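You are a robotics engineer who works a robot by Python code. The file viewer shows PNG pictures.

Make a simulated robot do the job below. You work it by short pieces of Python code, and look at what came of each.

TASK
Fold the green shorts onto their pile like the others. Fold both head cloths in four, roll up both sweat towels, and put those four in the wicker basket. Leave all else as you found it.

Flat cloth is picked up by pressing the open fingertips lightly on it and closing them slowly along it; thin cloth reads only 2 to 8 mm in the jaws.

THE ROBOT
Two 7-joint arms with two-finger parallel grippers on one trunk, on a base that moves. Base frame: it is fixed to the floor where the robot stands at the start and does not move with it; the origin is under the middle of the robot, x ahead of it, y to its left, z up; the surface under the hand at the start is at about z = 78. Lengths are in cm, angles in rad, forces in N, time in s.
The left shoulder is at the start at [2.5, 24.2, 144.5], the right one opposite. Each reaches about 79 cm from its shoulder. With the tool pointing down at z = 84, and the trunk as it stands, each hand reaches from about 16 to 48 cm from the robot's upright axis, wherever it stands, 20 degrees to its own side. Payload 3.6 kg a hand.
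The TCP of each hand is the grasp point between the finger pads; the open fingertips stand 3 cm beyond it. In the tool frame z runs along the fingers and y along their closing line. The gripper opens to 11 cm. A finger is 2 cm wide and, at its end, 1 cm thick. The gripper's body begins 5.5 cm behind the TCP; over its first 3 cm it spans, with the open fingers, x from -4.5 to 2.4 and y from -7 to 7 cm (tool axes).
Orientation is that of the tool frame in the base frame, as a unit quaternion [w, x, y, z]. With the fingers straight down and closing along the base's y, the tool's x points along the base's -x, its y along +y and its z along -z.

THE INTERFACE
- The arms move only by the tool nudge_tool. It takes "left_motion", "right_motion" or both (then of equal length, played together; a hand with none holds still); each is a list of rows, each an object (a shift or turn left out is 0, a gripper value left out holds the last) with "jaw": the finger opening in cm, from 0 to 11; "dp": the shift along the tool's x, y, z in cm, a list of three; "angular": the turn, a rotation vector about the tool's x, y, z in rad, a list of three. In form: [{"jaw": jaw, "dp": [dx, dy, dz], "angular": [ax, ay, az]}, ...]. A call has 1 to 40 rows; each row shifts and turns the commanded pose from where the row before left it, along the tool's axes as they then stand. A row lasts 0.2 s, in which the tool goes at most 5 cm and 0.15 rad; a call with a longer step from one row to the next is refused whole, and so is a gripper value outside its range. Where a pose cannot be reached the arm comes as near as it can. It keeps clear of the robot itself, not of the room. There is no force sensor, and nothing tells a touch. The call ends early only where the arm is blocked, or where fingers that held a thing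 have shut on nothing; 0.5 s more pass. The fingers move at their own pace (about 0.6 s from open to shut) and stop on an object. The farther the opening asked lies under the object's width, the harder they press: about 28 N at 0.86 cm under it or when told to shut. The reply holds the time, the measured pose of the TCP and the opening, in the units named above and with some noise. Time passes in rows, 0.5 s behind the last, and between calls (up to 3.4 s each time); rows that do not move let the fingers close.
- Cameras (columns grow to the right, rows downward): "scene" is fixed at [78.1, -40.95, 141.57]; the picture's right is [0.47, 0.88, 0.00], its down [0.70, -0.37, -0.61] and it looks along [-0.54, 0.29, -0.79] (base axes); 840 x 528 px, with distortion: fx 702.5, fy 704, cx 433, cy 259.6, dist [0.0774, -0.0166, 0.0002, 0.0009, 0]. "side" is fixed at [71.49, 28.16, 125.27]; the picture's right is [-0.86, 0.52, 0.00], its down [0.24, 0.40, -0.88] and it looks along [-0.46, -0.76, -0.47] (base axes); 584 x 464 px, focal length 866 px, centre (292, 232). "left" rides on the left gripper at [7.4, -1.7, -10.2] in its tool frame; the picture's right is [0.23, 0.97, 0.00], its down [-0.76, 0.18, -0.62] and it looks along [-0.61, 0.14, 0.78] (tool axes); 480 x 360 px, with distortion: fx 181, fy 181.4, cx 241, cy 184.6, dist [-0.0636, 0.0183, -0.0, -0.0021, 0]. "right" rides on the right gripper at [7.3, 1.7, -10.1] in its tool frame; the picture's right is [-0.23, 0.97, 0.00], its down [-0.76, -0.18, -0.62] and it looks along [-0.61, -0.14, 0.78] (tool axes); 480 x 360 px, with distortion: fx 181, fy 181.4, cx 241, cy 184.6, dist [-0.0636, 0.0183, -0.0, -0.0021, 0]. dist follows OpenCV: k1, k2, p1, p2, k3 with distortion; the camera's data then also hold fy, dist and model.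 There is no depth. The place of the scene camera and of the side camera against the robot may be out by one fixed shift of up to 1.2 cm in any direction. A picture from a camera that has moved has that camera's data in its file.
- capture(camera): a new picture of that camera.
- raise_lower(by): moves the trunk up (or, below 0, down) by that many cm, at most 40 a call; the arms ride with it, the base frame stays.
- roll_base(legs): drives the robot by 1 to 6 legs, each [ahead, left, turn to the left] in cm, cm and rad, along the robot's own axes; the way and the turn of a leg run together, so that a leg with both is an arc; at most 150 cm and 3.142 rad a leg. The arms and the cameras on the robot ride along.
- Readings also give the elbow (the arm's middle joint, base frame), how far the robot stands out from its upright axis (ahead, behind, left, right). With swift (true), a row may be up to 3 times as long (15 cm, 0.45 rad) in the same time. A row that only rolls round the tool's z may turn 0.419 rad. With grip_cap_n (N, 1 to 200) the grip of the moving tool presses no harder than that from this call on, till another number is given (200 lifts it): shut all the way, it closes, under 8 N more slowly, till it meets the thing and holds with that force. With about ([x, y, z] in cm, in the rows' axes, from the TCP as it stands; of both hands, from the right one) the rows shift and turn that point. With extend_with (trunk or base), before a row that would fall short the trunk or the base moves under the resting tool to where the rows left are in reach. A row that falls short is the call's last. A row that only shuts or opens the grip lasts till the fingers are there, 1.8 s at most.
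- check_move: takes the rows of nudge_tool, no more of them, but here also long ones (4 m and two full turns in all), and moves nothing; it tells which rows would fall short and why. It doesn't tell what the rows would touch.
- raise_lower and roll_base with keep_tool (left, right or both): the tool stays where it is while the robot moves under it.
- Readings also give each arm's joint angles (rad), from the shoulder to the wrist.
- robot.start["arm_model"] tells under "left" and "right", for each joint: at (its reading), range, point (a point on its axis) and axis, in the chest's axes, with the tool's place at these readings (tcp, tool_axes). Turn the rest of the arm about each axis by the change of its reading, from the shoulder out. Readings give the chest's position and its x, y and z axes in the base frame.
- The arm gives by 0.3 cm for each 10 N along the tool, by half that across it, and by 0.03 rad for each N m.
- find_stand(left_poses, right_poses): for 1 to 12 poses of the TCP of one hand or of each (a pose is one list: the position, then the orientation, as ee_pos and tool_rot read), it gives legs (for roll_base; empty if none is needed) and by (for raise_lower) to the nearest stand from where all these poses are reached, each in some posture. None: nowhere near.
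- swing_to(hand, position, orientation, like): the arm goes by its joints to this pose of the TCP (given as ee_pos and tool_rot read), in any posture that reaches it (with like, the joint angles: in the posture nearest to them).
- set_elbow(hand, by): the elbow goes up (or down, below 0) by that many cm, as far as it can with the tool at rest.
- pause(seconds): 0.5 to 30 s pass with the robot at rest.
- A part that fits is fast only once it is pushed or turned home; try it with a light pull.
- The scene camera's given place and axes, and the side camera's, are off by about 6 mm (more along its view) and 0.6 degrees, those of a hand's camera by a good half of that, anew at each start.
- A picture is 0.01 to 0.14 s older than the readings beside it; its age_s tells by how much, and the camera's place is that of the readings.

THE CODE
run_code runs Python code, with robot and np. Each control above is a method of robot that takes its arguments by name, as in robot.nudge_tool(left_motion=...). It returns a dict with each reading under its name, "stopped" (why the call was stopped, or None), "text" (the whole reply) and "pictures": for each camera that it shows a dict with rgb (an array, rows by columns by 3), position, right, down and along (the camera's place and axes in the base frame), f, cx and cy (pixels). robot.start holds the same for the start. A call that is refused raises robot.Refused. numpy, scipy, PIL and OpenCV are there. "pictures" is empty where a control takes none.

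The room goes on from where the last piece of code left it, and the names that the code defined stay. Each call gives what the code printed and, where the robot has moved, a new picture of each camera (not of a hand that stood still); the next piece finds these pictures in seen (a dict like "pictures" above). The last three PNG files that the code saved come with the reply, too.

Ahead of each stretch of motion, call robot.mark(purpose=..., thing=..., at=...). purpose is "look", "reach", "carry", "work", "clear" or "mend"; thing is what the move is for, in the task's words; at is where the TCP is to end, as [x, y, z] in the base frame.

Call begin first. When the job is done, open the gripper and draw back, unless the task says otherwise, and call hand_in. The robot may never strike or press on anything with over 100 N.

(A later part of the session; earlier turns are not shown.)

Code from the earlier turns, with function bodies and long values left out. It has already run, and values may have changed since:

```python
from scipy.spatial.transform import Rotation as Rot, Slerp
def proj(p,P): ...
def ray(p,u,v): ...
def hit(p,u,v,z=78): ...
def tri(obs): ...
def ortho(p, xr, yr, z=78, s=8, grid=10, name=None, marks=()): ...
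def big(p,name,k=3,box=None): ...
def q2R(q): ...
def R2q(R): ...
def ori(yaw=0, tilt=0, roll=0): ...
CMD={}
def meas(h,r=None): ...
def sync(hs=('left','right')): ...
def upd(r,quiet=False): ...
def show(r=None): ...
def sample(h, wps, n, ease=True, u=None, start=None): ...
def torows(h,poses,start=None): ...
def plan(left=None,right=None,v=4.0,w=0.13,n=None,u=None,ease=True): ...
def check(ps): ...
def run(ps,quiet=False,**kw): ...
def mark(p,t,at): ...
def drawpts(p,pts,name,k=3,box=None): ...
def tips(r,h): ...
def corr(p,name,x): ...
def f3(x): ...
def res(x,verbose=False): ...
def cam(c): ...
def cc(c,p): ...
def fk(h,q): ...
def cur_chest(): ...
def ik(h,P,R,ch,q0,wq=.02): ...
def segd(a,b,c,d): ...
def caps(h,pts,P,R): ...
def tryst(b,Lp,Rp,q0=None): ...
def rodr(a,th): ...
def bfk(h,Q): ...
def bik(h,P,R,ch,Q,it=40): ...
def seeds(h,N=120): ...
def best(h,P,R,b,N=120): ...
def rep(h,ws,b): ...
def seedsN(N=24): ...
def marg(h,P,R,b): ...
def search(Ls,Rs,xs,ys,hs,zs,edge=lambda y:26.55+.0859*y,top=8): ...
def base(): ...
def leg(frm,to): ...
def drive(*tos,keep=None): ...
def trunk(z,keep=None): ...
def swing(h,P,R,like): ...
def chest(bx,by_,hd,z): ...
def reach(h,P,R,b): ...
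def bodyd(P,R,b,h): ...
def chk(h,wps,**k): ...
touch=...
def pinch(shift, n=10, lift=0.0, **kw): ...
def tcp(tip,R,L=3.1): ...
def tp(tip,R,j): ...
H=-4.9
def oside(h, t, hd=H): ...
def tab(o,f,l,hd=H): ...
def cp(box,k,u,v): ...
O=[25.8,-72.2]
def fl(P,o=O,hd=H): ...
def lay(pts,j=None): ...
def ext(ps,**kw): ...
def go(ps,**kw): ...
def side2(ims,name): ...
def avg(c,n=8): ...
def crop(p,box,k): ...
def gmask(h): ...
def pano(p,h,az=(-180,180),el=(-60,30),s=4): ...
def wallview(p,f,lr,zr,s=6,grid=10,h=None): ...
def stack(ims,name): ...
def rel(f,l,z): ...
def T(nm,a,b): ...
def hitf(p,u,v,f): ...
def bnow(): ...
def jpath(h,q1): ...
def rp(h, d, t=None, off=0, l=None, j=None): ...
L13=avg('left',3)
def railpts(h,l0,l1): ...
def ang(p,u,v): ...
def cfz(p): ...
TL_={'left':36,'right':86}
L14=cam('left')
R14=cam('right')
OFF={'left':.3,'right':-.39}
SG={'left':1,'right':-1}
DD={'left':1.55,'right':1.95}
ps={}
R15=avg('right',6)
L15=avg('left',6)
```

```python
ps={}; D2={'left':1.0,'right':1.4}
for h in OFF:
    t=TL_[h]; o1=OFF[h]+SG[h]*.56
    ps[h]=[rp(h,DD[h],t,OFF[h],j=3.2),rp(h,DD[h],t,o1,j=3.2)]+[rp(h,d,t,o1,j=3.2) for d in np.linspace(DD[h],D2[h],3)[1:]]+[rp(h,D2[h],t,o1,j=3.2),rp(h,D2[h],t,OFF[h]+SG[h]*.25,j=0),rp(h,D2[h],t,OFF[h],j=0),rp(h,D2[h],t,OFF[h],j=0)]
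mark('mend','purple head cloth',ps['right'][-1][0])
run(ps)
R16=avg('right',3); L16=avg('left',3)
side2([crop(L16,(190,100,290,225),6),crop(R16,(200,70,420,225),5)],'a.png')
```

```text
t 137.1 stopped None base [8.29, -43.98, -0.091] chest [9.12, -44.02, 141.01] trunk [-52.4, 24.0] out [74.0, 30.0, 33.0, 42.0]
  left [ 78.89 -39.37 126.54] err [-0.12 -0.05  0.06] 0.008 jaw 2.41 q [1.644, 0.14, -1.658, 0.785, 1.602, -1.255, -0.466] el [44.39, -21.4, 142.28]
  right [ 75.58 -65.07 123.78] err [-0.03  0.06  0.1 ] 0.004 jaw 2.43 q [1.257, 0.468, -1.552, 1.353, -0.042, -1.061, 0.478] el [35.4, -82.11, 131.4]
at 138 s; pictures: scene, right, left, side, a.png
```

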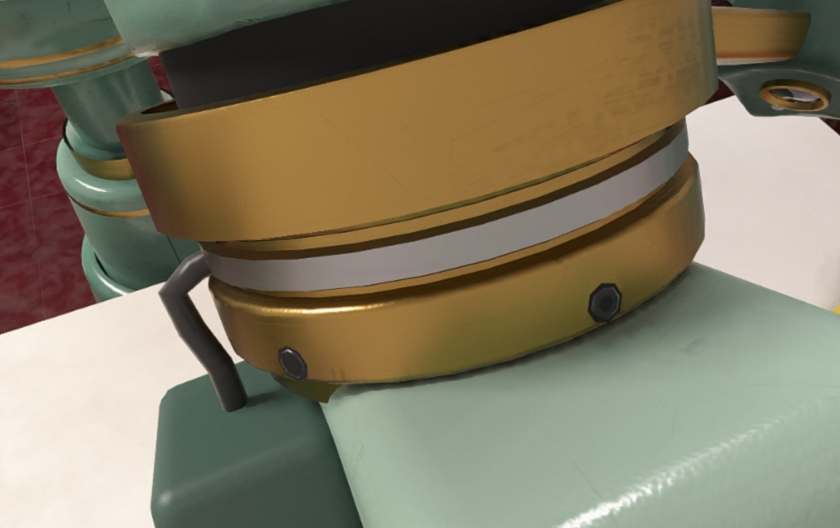

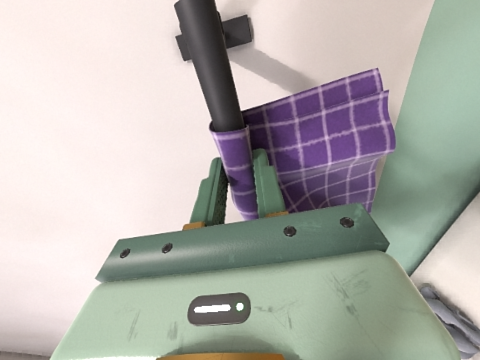

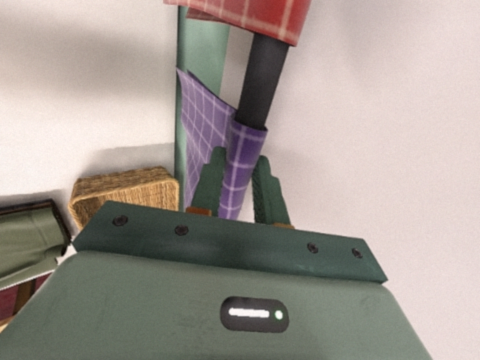

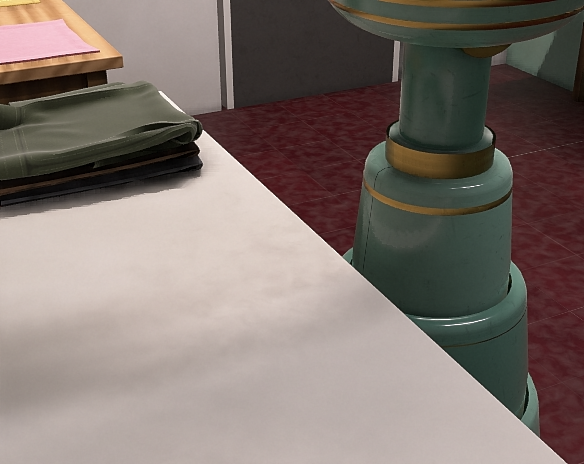

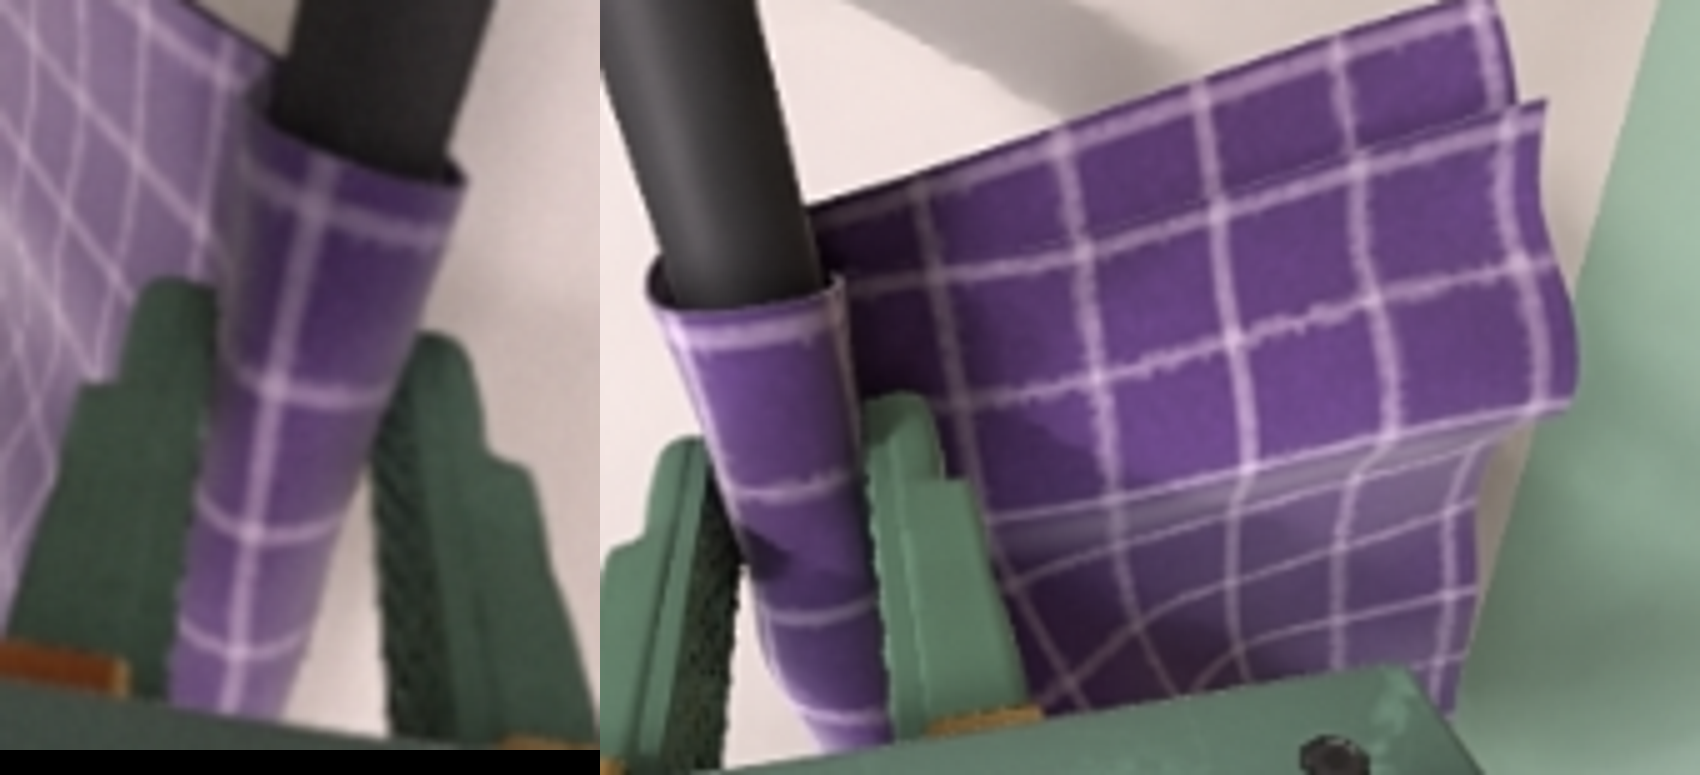

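```python
ps={h:[rp(h,d,TL_[h],OFF[h],j=0) for d in np.r_[np.linspace(D2[h],.2,4)[1:],np.linspace(0,-1.6,11),-2,-2.5,-3]] for h in OFF}
mark('work','purple head cloth',ps['right'][-1][0])
run(ps)
R17=cam('right'); L17=cam('left')
side2([crop(L17,(150,60,330,225),4),crop(R17,(170,50,420,225),4)],'a.png')
```

```text
t 141.3 stopped None base [8.3, -43.98, -0.091] chest [9.12, -44.03, 141.0] trunk [-52.4, 24.0] out [70.0, 30.0, 36.0, 45.0]
  left [ 76.61 -39.2  129.78] err [-0.06 -0.08  0.07] 0.004 jaw 0.22 q [1.728, 0.229, -1.691, 0.995, 1.644, -1.33, -0.332] el [44.2, -18.6, 144.79]
  right [ 71.19 -64.79 124.08] err [-0.05 -0.04  0.09] 0.005 jaw 0.23 q [1.22, 0.564, -1.539, 1.585, -0.002, -1.218, 0.485] el [33.69, -84.69, 130.89]
at 142 s; pictures: scene, right, left, side, a.png
```

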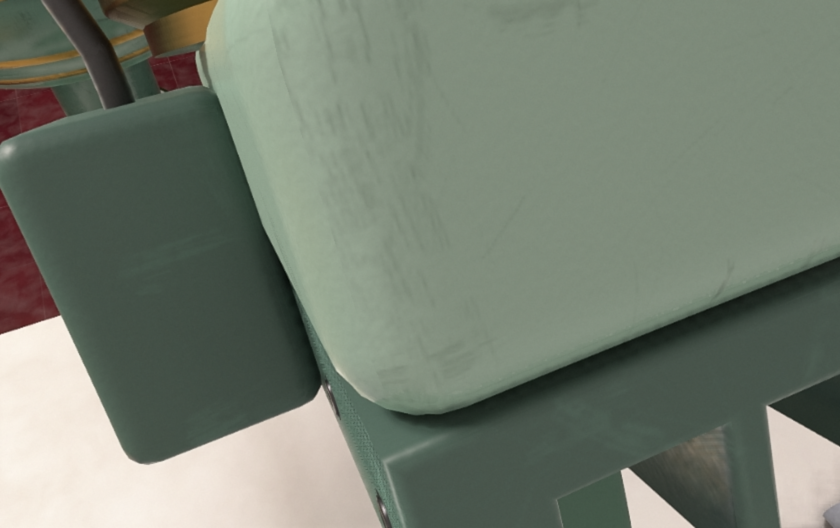

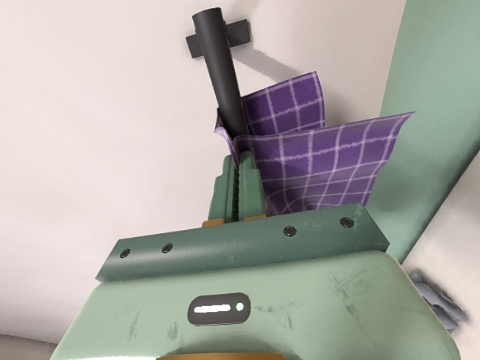

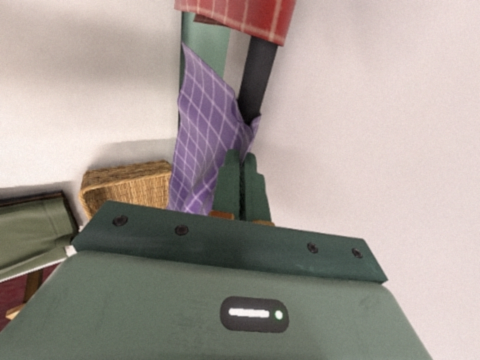

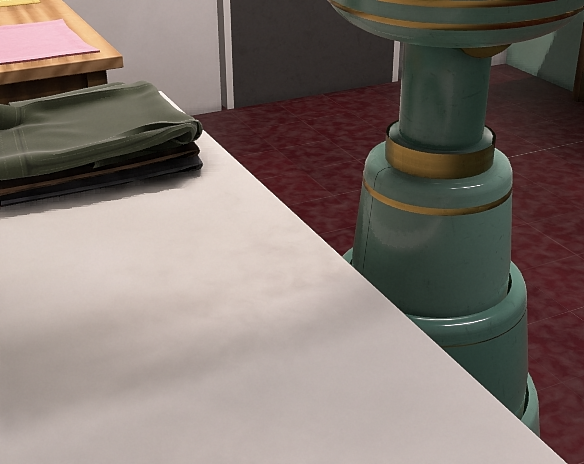

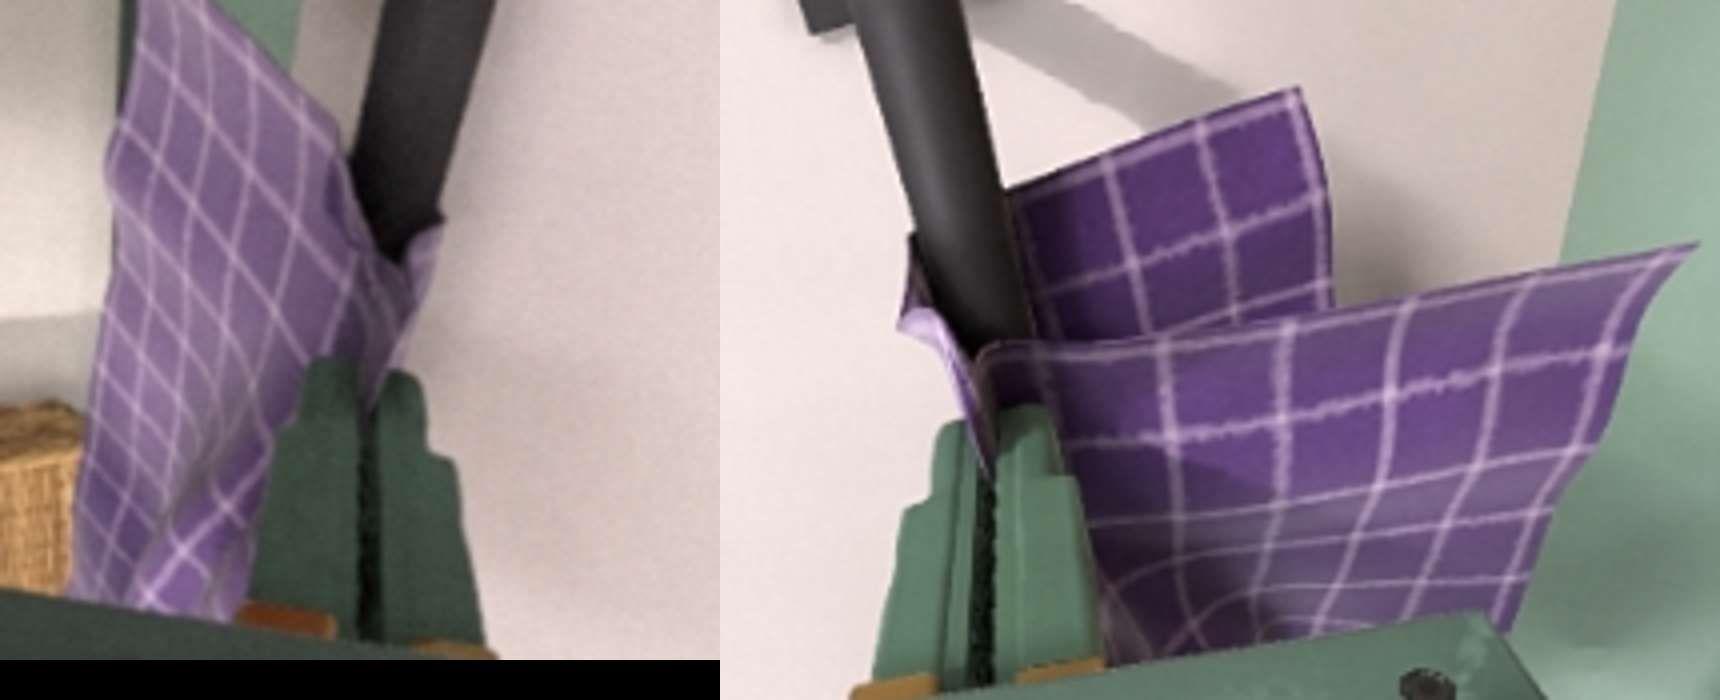

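```python
def pair(c,z,t,al=0,sep=28,j=None,out=0,dz=(0.15,-0.15)):
    # both fingertips about centre c=(f,l); al: turn of the hands' line (left hand farther); t: lean toward the trailing cloth; out: wrists lean apart
    W={}
    for h,sg,d in(('left',1,dz[0]),('right',-1,dz[1])):
        R=oside(h,t,H-al)*Rot.from_euler('y',-out,degrees=True)
        a=np.radians(al); P=np.r_[tab(O,c[0]+sg*sep/2*np.sin(a),c[1]+sg*sep/2*np.cos(a)),z+d]
        W[h]=(tcp(P,R),R,j)
    return W
def pw(*Ws): return {h:[W[h] for W in Ws] for h in('left','right')}
print(np.round(pair((20,30),90,0,0,12,out=10)['left'][1].apply([0,0,1]),2))
W=pw(pair((44,24.3),130.5,58,0,26.5),pair((37,24.3),132,55,0,27.3),pair((30,24.6),129,50,0,28))
mark('carry','purple head cloth',W['right'][-1][0])
go(plan(**W,v=2.2),grip_cap_n=200)
R18=cam('right'); L18=cam('left')
side2([crop(L18,(100,20,330,225),4),crop(R18,(170,20,420,225),4)],'a.png')
```

```text
[-0.01 -0.17 -0.98]
every row is in reach
t 146.1 stopped None base [8.3, -43.98, -0.091] chest [9.11, -44.0, 141.06] trunk [-52.4, 24.0] out [51.0, 30.0, 47.0, 51.0]
  left [ 56.52 -36.1  131.25] err [-0.1   0.    0.11] 0.008 jaw 0.21 q [1.929, 0.625, -1.843, 2.199, 1.37, -1.662, 0.635] el [40.1, -6.4, 149.19]
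  right [ 54.18 -63.94 130.9 ] err [-0.05  0.06  0.06] 0.005 jaw 0.22 q [1.585, 0.789, -1.487, 2.25, 1.335, -1.848, 0.461] el [31.2, -90.39, 141.1]
at 146 s; pictures: scene, right, left, side, a.png
```

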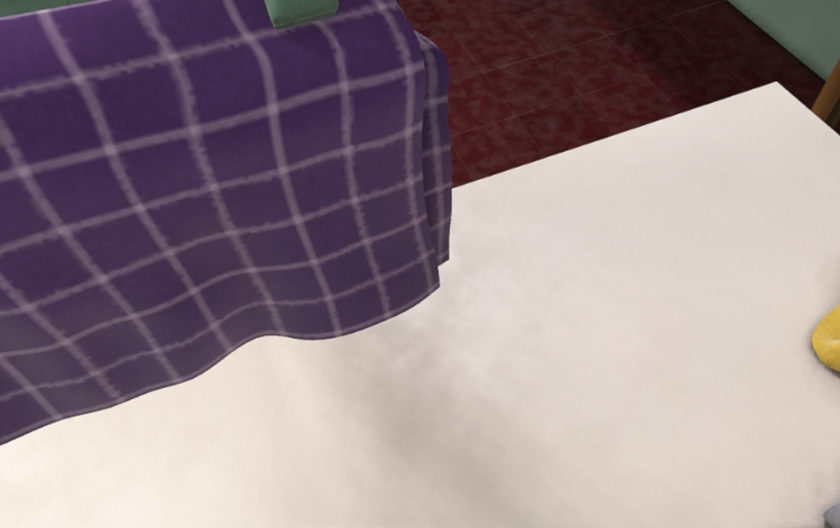

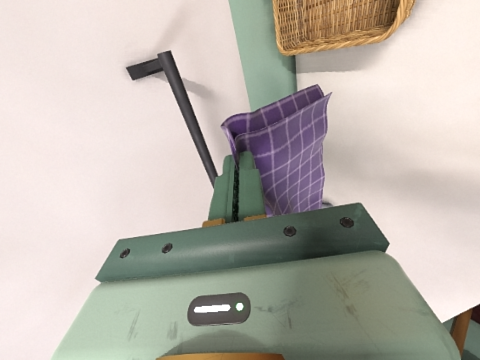

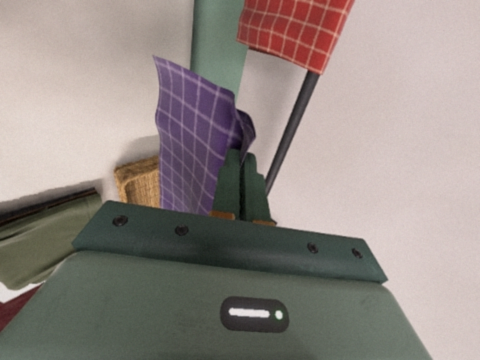

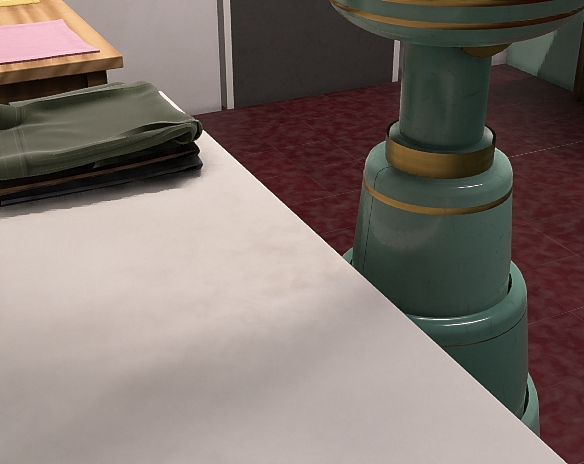

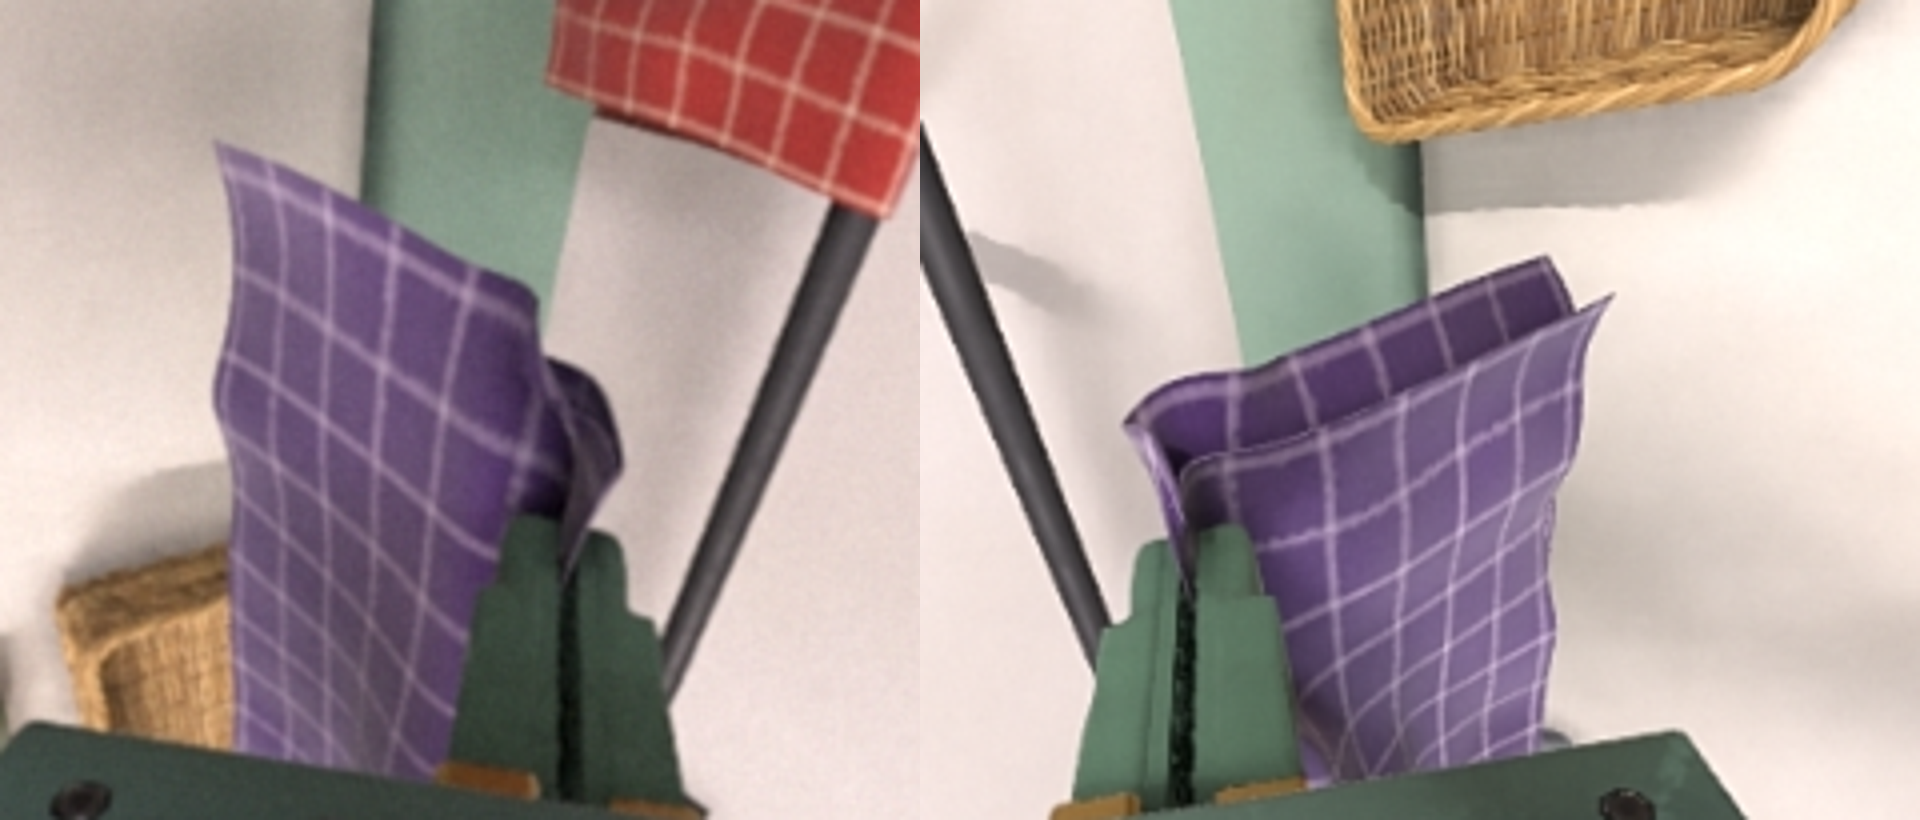

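```python
C18=cc('scene',seen['scene'])
X,e=tri([(L18,*cp((100,20),4,215,141)),(C18,449,259.5)]); print('front left corner',fl(X),X[2],e)
for z in (112,113,114,115): print(z,'back left',fl(hit(C18,439.5,286,z)),'front right',fl(hit(R18,*cp((170,20),4,1615-920,293),z)),'back right',fl(hit(R18,*cp((170,20),4,1548-920,256),z)))
mark('carry','purple head cloth',np.r_[tab(O,35,16),100])
drive((*tab(O,-20,38),H)); trunk(125)
print(fl(base()),fl(CMD['left'][0]),fl(CMD['right'][0]))
```

```text
front left corner [30.48 43.52] 114.99833539496396 [np.float64(0.12217258005061112), np.float64(0.12217258005060472)]
112 back left [29.81 43.42] front right [29.43  9.94] back right [31.69  8.87]
113 back left [30.46 43.15] front right [28.97  9.64] back right [31.14  8.62]
114 back left [31.11 42.88] front right [28.52  9.34] back right [30.59  8.36]
115 back left [31.76 42.6 ] front right [28.06  9.04] back right [30.04  8.1 ]
t 148.3 stopped None base [9.18, -32.41, -0.079] chest [9.87, -32.59, 141.06] trunk [-52.4, 23.9] out [51.0, 30.0, 47.0, 50.0]
  left [ 57.26 -24.47 131.3 ] err [0. 0. 0.] 0.0 jaw 0.21 q [1.93, 0.625, -1.843, 2.199, 1.37, -1.66, 0.634] el [40.71, 5.0, 149.18]
  right [ 55.06 -52.26 130.96] err [0. 0. 0.] 0.0 jaw 0.22 q [1.587, 0.789, -1.487, 2.25, 1.335, -1.848, 0.461] el [32.21, -79.01, 141.11]
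t 151.0 stopped None base [9.17, -32.44, -0.081] chest [12.57, -33.02, 125.0] trunk [-36.3, 40.0] out [51.0, 30.0, 47.0, 51.0]
  left [ 57.23 -24.68 115.29] err [0. 0. 0.] 0.0 jaw 0.21 q [1.878, 0.654, -1.682, 2.295, 1.436, -1.869, 0.709] el [43.8, 5.5, 130.0]
  right [ 55.08 -52.4  114.97] err [0. 0. 0.] 0.0 jaw 0.22 q [1.567, 0.792, -1.372, 2.349, 1.401, -2.014, 0.545] el [34.71, -79.31, 122.99]
[-19.97  38.19] [27.26 50.03] [27.48 22.23]
at 151 s; pictures: scene, right, left, side
```

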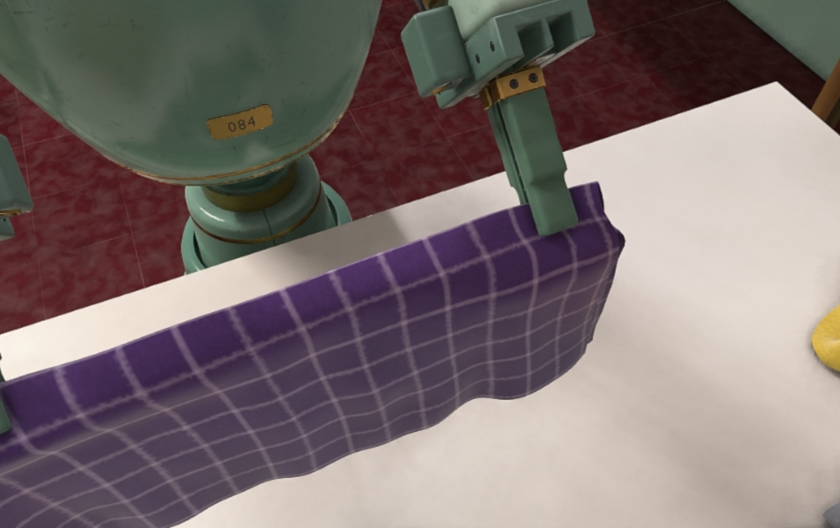

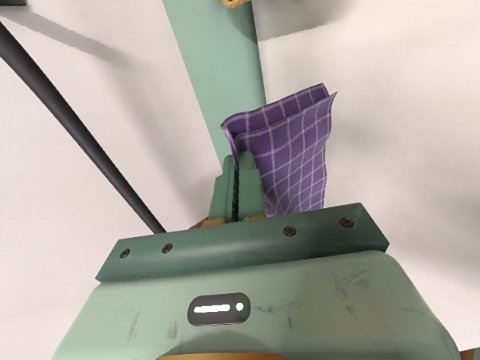

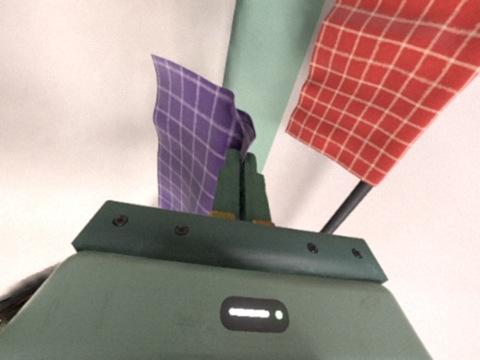

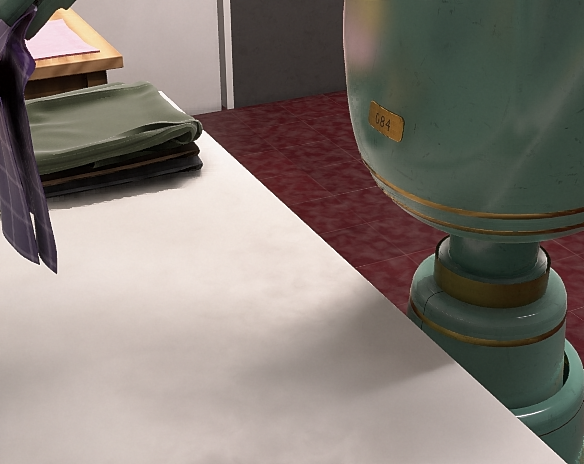

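```python
def layrows(c,al,pts,sep,out=0):
    a=np.radians(al)
    return pw(*[pair((c[0]+s_*np.cos(a),c[1]-s_*np.sin(a)),z,t,al,sep,j,out) for s_,z,t,j in pts])
C1=(20.5,38); AL=25
W=layrows(C1,AL,[(21,95.5,45,0),(19,92.7,45,0),(14.5,91,45,0),(9.5,87.8,44,0),(5,84,43,0),(2,81.2,42,0),(0,79.7,42,0)],28.2)
mark('work','purple head cloth',W['right'][-1][0])
ps=plan(left=W['left'][:1],right=W['right'][:1],v=3.5); ps=ext(ps,left=W['left'][1:],right=W['right'][1:],v=2.0)
go(ps)
```

```text
every row is in reach
t 157.0 stopped None base [9.17, -32.44, -0.081] chest [12.58, -33.0, 125.02] trunk [-36.3, 40.0] out [47.0, 30.0, 50.0, 41.0]
  left [ 54.67 -22.75  82.06] err [-0.03  0.08 -0.09] 0.005 jaw 0.21 q [1.038, 0.752, -1.792, 1.881, 0.33, -0.949, 0.044] el [37.61, 8.49, 109.82]
  right [ 40.55 -47.25  81.81] err [-0.09  0.03 -0.04] 0.007 jaw 0.22 q [0.792, 0.438, -1.792, 2.007, 0.852, -2.36, 1.426] el [30.0, -69.42, 101.79]
at 157 s; pictures: scene, right, left, side
```

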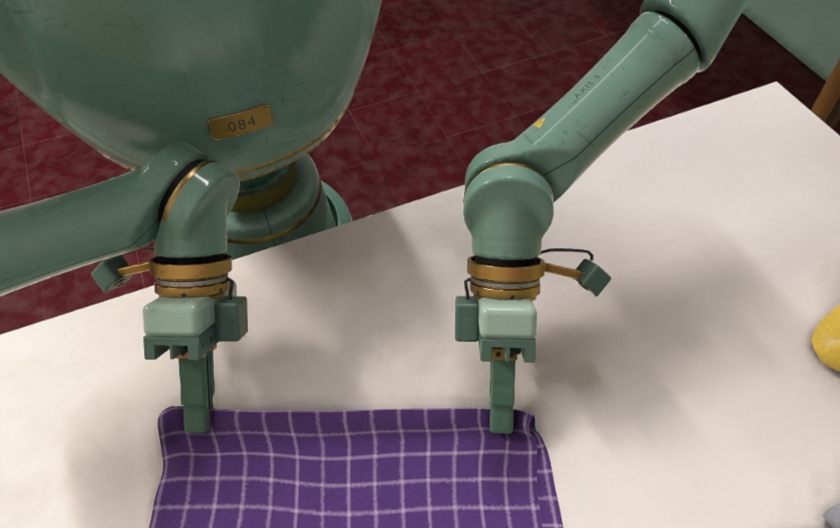

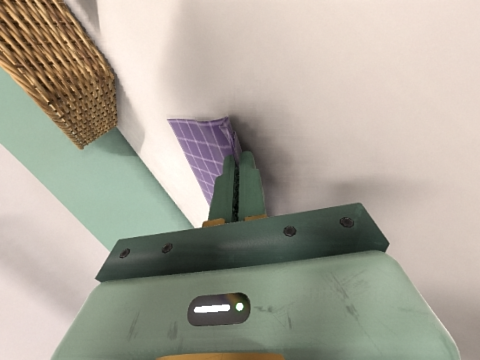

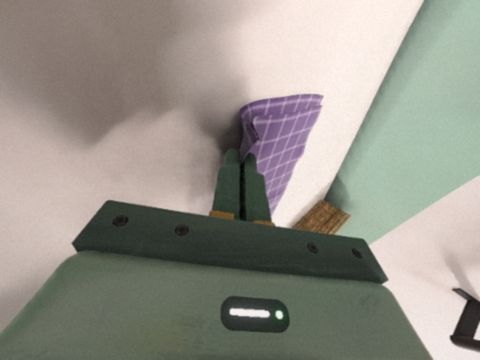

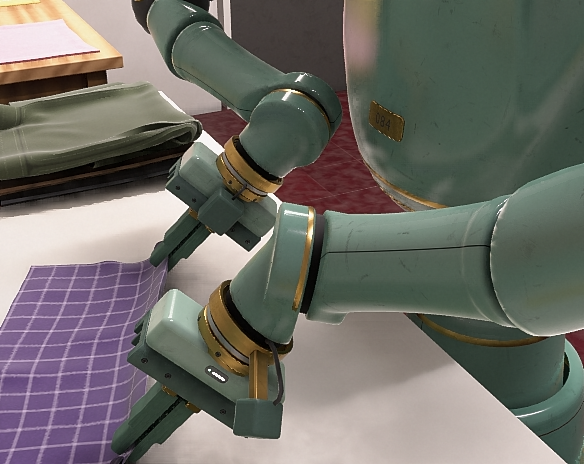

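```python
W=layrows(C1,AL,[(0,79.8,42,1.5),(-.3,80.1,42,2.6),(-1.5,81,42,2.8),(-3,82.8,42,3)],28.2)
ps={h:W[h] for h in W}
C2=(C1[0]+6.3*np.cos(np.radians(AL)),C1[1]-6.3*np.sin(np.radians(AL)))
W2=pw(pair((21,37),89,22,5,27,4),pair((25,36),90,5,-35,21,4.5,5),pair(C2,86,0,-65,13,5,10))
ps=ext(ps,**W2,w=.145,v=3.5)
mark('clear','purple head cloth',W2['right'][-1][0])
go(ps)
L19=cam('left'); R19=cam('right'); C19=cam('scene'); S19=cam('side')
side2([ortho(p,(28,78),(-65,-10),z=78.2,s=9,grid=5) for p in(L19,R19,S19)],'o1.png')
```

```text
right hand would fall short: row 4 (row 4: the arm would meet the robot's body; short by 1.2 cm and 0.0 rad; another posture of the arm reaches the last pose; with extend_with the robot looks for a place from which the rows are in reach)
Traceback (most recent call last):
  File "code70", line 8, in <module>
    go(ps)
    ~~^^^^
  File "code44", line 15, in go
    if 'every' not in c['text']: raise RuntimeError('not in reach')
                                 ^^^^^^^^^^^^^^^^^^^^^^^^^^^^^^^^^^
RuntimeError: not in reach
at 157 s; pictures: scene, side
```

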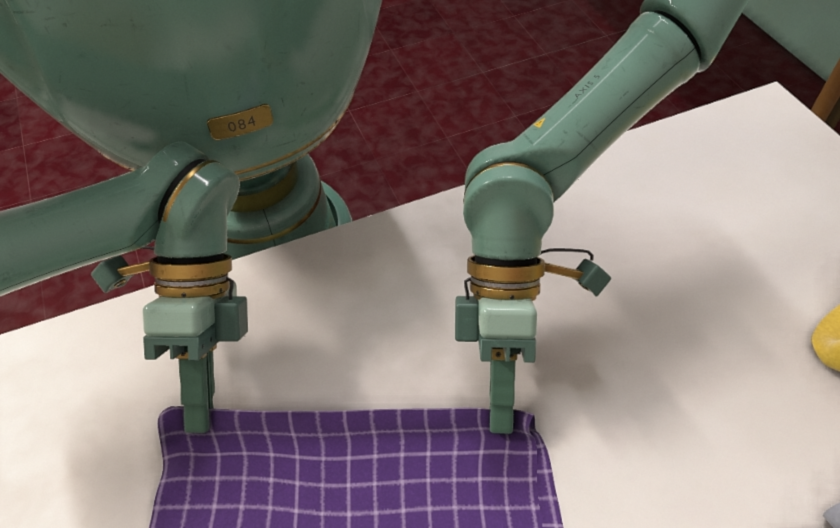

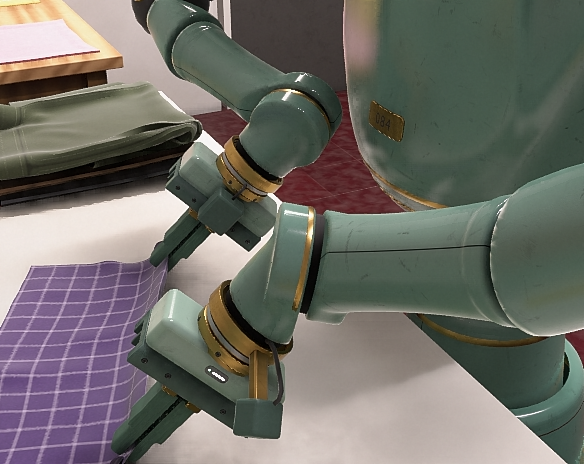

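```python
W=layrows(C1,AL,[(0,79.8,42,1.5),(-.3,80.1,41,2.6),(-1.6,80.9,37,2.8),(-2.8,82.5,31,3)],28.2)
ps={h:W[h] for h in W}
W2=pw(pair((21,37),88,14,5,27,4),pair((25,36),89,3,-35,21,4.5,5),pair(C2,86,0,-65,13,5,10))
ps=ext(ps,**W2,w=.145,v=3.5)
mark('clear','purple head cloth',W2['right'][-1][0])
go(ps)
L19=cam('left'); R19=cam('right'); C19=cam('scene'); S19=cam('side')
side2([ortho(p,(28,78),(-65,-10),z=78.2,s=9,grid=5) for p in(L19,R19,S19)],'o1.png')
```

```text
every row is in reach
t 161.5 stopped None base [9.17, -32.44, -0.081] chest [12.6, -33.01, 124.99] trunk [-36.3, 40.0] out [63.0, 30.0, 36.0, 34.0]
  left [ 48.79 -35.58  89.1 ] err [-0.04  0.14 -0.1 ] 0.009 jaw 4.81 q [1.349, 0.269, -1.772, 1.789, 1.497, -1.559, 1.642] el [45.98, -5.9, 114.6]
  right [ 60.97 -42.83  88.81] err [-0.06 -0.09 -0.09] 0.006 jaw 4.94 q [1.196, 0.145, -1.274, 0.99, 1.833, -1.88, -1.316] el [40.59, -61.3, 111.39]
at 161 s; pictures: scene, right, left, side, o1.png
```

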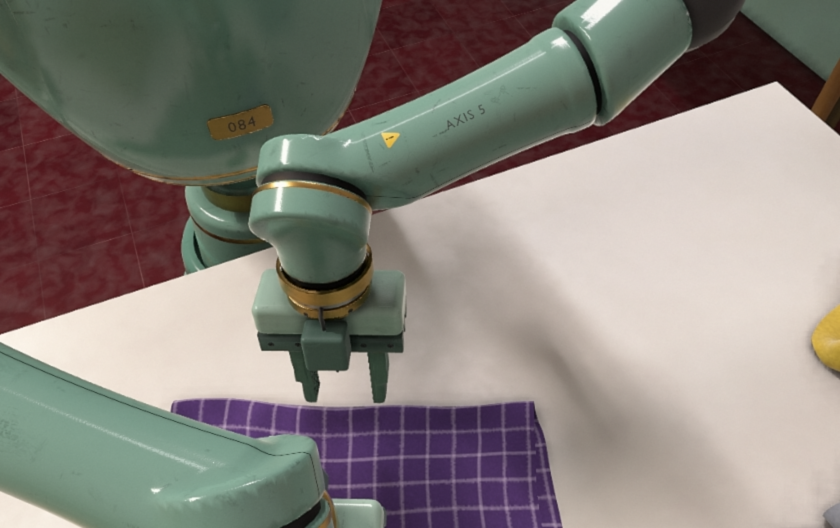

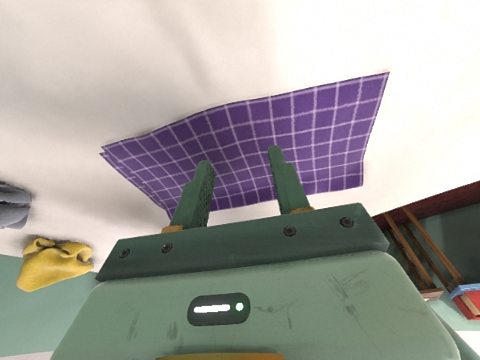

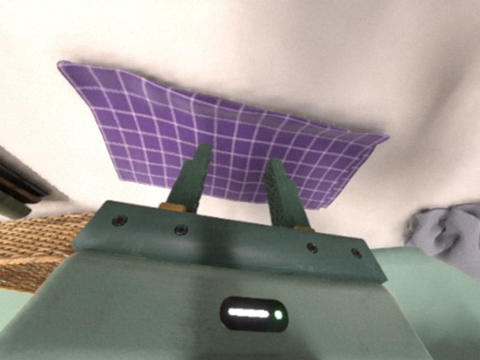

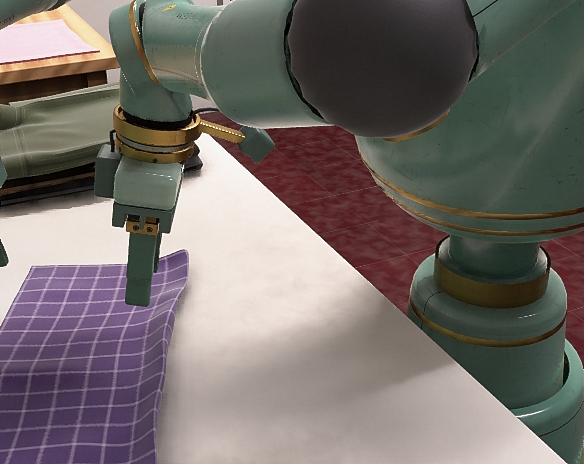

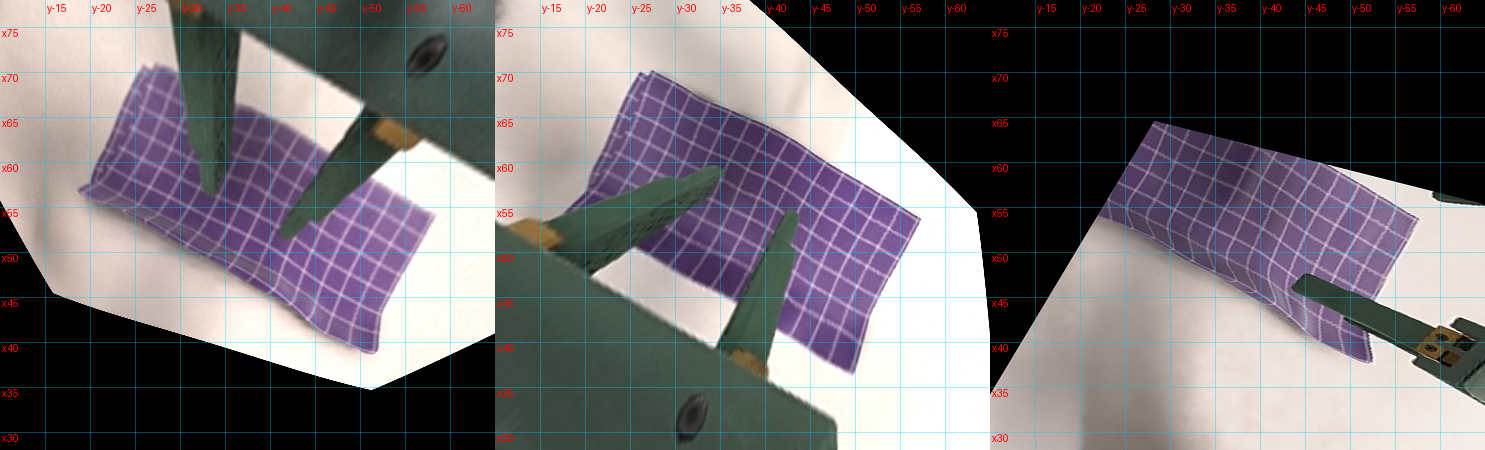

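```python
print(hit(C19,352,410,78.8),hit(C19,352,480,78.2))
C2=fl([54.3,-38.4]); print(C2)
W=pw(pair(C2,81,0,-66.6,12,5,10),pair(C2,78.3,0,-66.6,12,5,10))
mark('reach','purple head cloth',W['right'][-1][0])
go(plan(**W,v=2.2),quiet=True)
touch(['left','right'],step=.3,give=.14,maxd=.9)
mark('work','purple head cloth',CMD['right'][0])
pinch({'left':[0,0,0],'right':[0,0,0]},n=10)
side2([crop(cam('left'),(100,60,380,225),3),crop(cam('right'),(100,60,380,225),3)],'a.png')
```

```text
[ 47.35314003 -34.97760052  78.8       ] [ 53.37147579 -37.69525634  78.2       ]
[25.51 36.11]
every row is in reach
left cmd 81.2 meas [ 48.53 -35.21  81.56] give 0.36 ; right cmd 80.9 meas [ 59.96 -41.44  81.03] give 0.13 ; 
right cmd 80.6 meas [ 59.99 -41.44  81.02] give 0.42 ; 
t 175.2 stopped None base [9.17, -32.44, -0.081] chest [12.47, -32.98, 125.01] trunk [-36.3, 40.0] out [62.0, 30.0, 36.0, 30.0]
  left [ 48.52 -35.24  81.57] err [-0.02  0.06  0.37] 0.005 jaw 0.62 q [1.19, 0.244, -1.81, 1.63, 1.309, -1.424, 1.564] el [44.0, -6.51, 109.99]
  right [ 60.01 -41.39  81.02] err [-0.05  0.11  0.42] 0.008 jaw 0.57 q [1.087, 0.026, -1.281, 0.754, 1.644, -1.669, -1.541] el [39.2, -57.4, 108.4]
at 175 s; pictures: scene, right, left, side, a.png
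```

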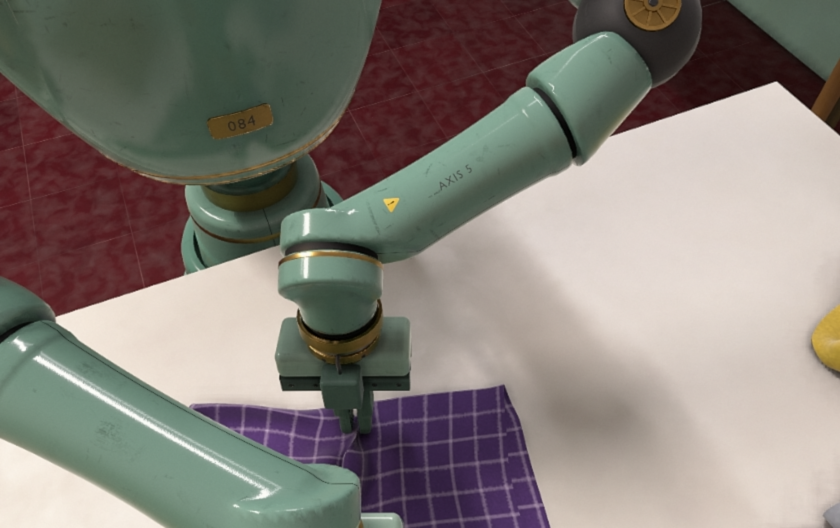

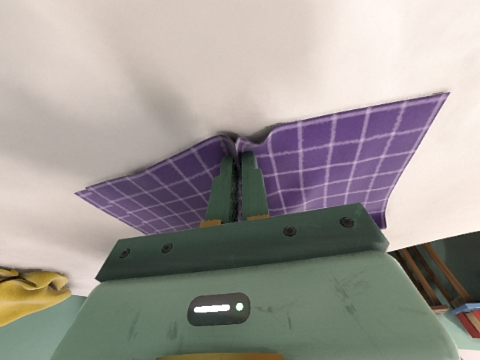

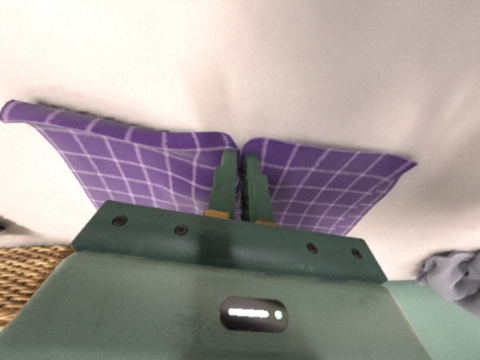

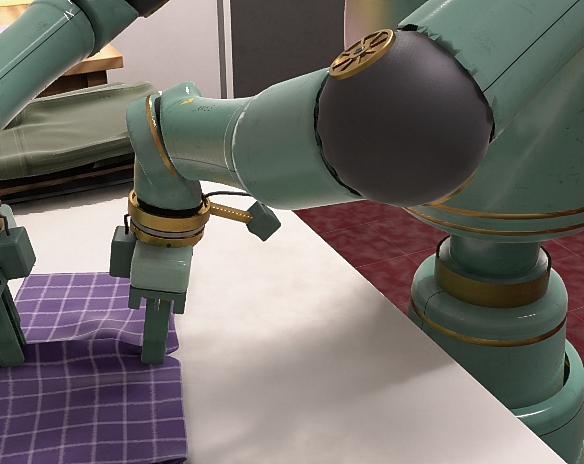

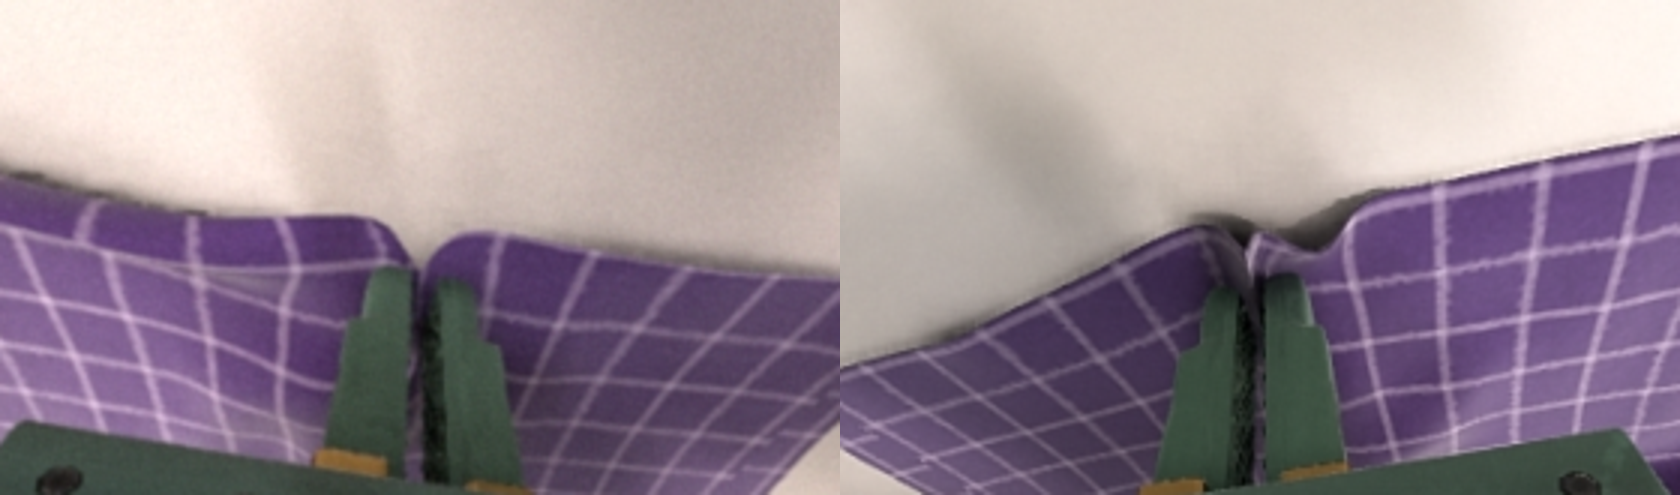

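```python
C3=(21,23.5); AL3=12
W0=pw(pair(C2,85,0,-66.6,12,0,10),pair((26,35),92,3,-60,12,0,10),pair((30,31),97,15,-30,12,0,9),pair((38,23),97.5,35,0,12,0,8))
W=layrows(C3,AL3,[(21.5,95.5,44,0),(19,92.5,45,0),(14.5,91,45,0),(9.5,87.8,44,0),(5,84,43,0),(2,81.4,42,0),(0,79.9,42,0)],12,8)
mark('work','purple head cloth',W['right'][-1][0])
ps=plan(left=W0['left']+W['left'][:1],right=W0['right']+W['right'][:1],v=2.8,w=.14)
psl=ext(ps,left=W['left'][1:],right=W['right'][1:],v=2.0); print(len(ps['left']),len(psl['left']))
c=check(psl)
if 'every' in c['text']:
    run(ps)
    side2([crop(cam('left'),(60,10,380,225),3),crop(cam('right'),(100,10,420,225),3)],'a.png')
```

```text
27 44
every row is in reach
t 181.1 stopped None base [9.17, -32.44, -0.081] chest [12.61, -33.02, 125.0] trunk [-36.3, 40.0] out [64.0, 30.0, 30.0, 52.0]
  left [ 69.13 -50.01  97.68] err [-0.    0.05 -0.18] 0.002 jaw 0.18 q [1.419, -0.113, -1.667, 1.021, 1.002, -1.03, -0.106] el [45.52, -17.9, 117.1]
  right [ 65.35 -62.41  97.42] err [-0.04 -0.05 -0.14] 0.003 jaw 0.2 q [0.96, 0.803, -1.068, 1.796, 0.857, -1.361, -0.052] el [29.61, -79.41, 110.6]
at 181 s; pictures: scene, right, left, side, a.png
```

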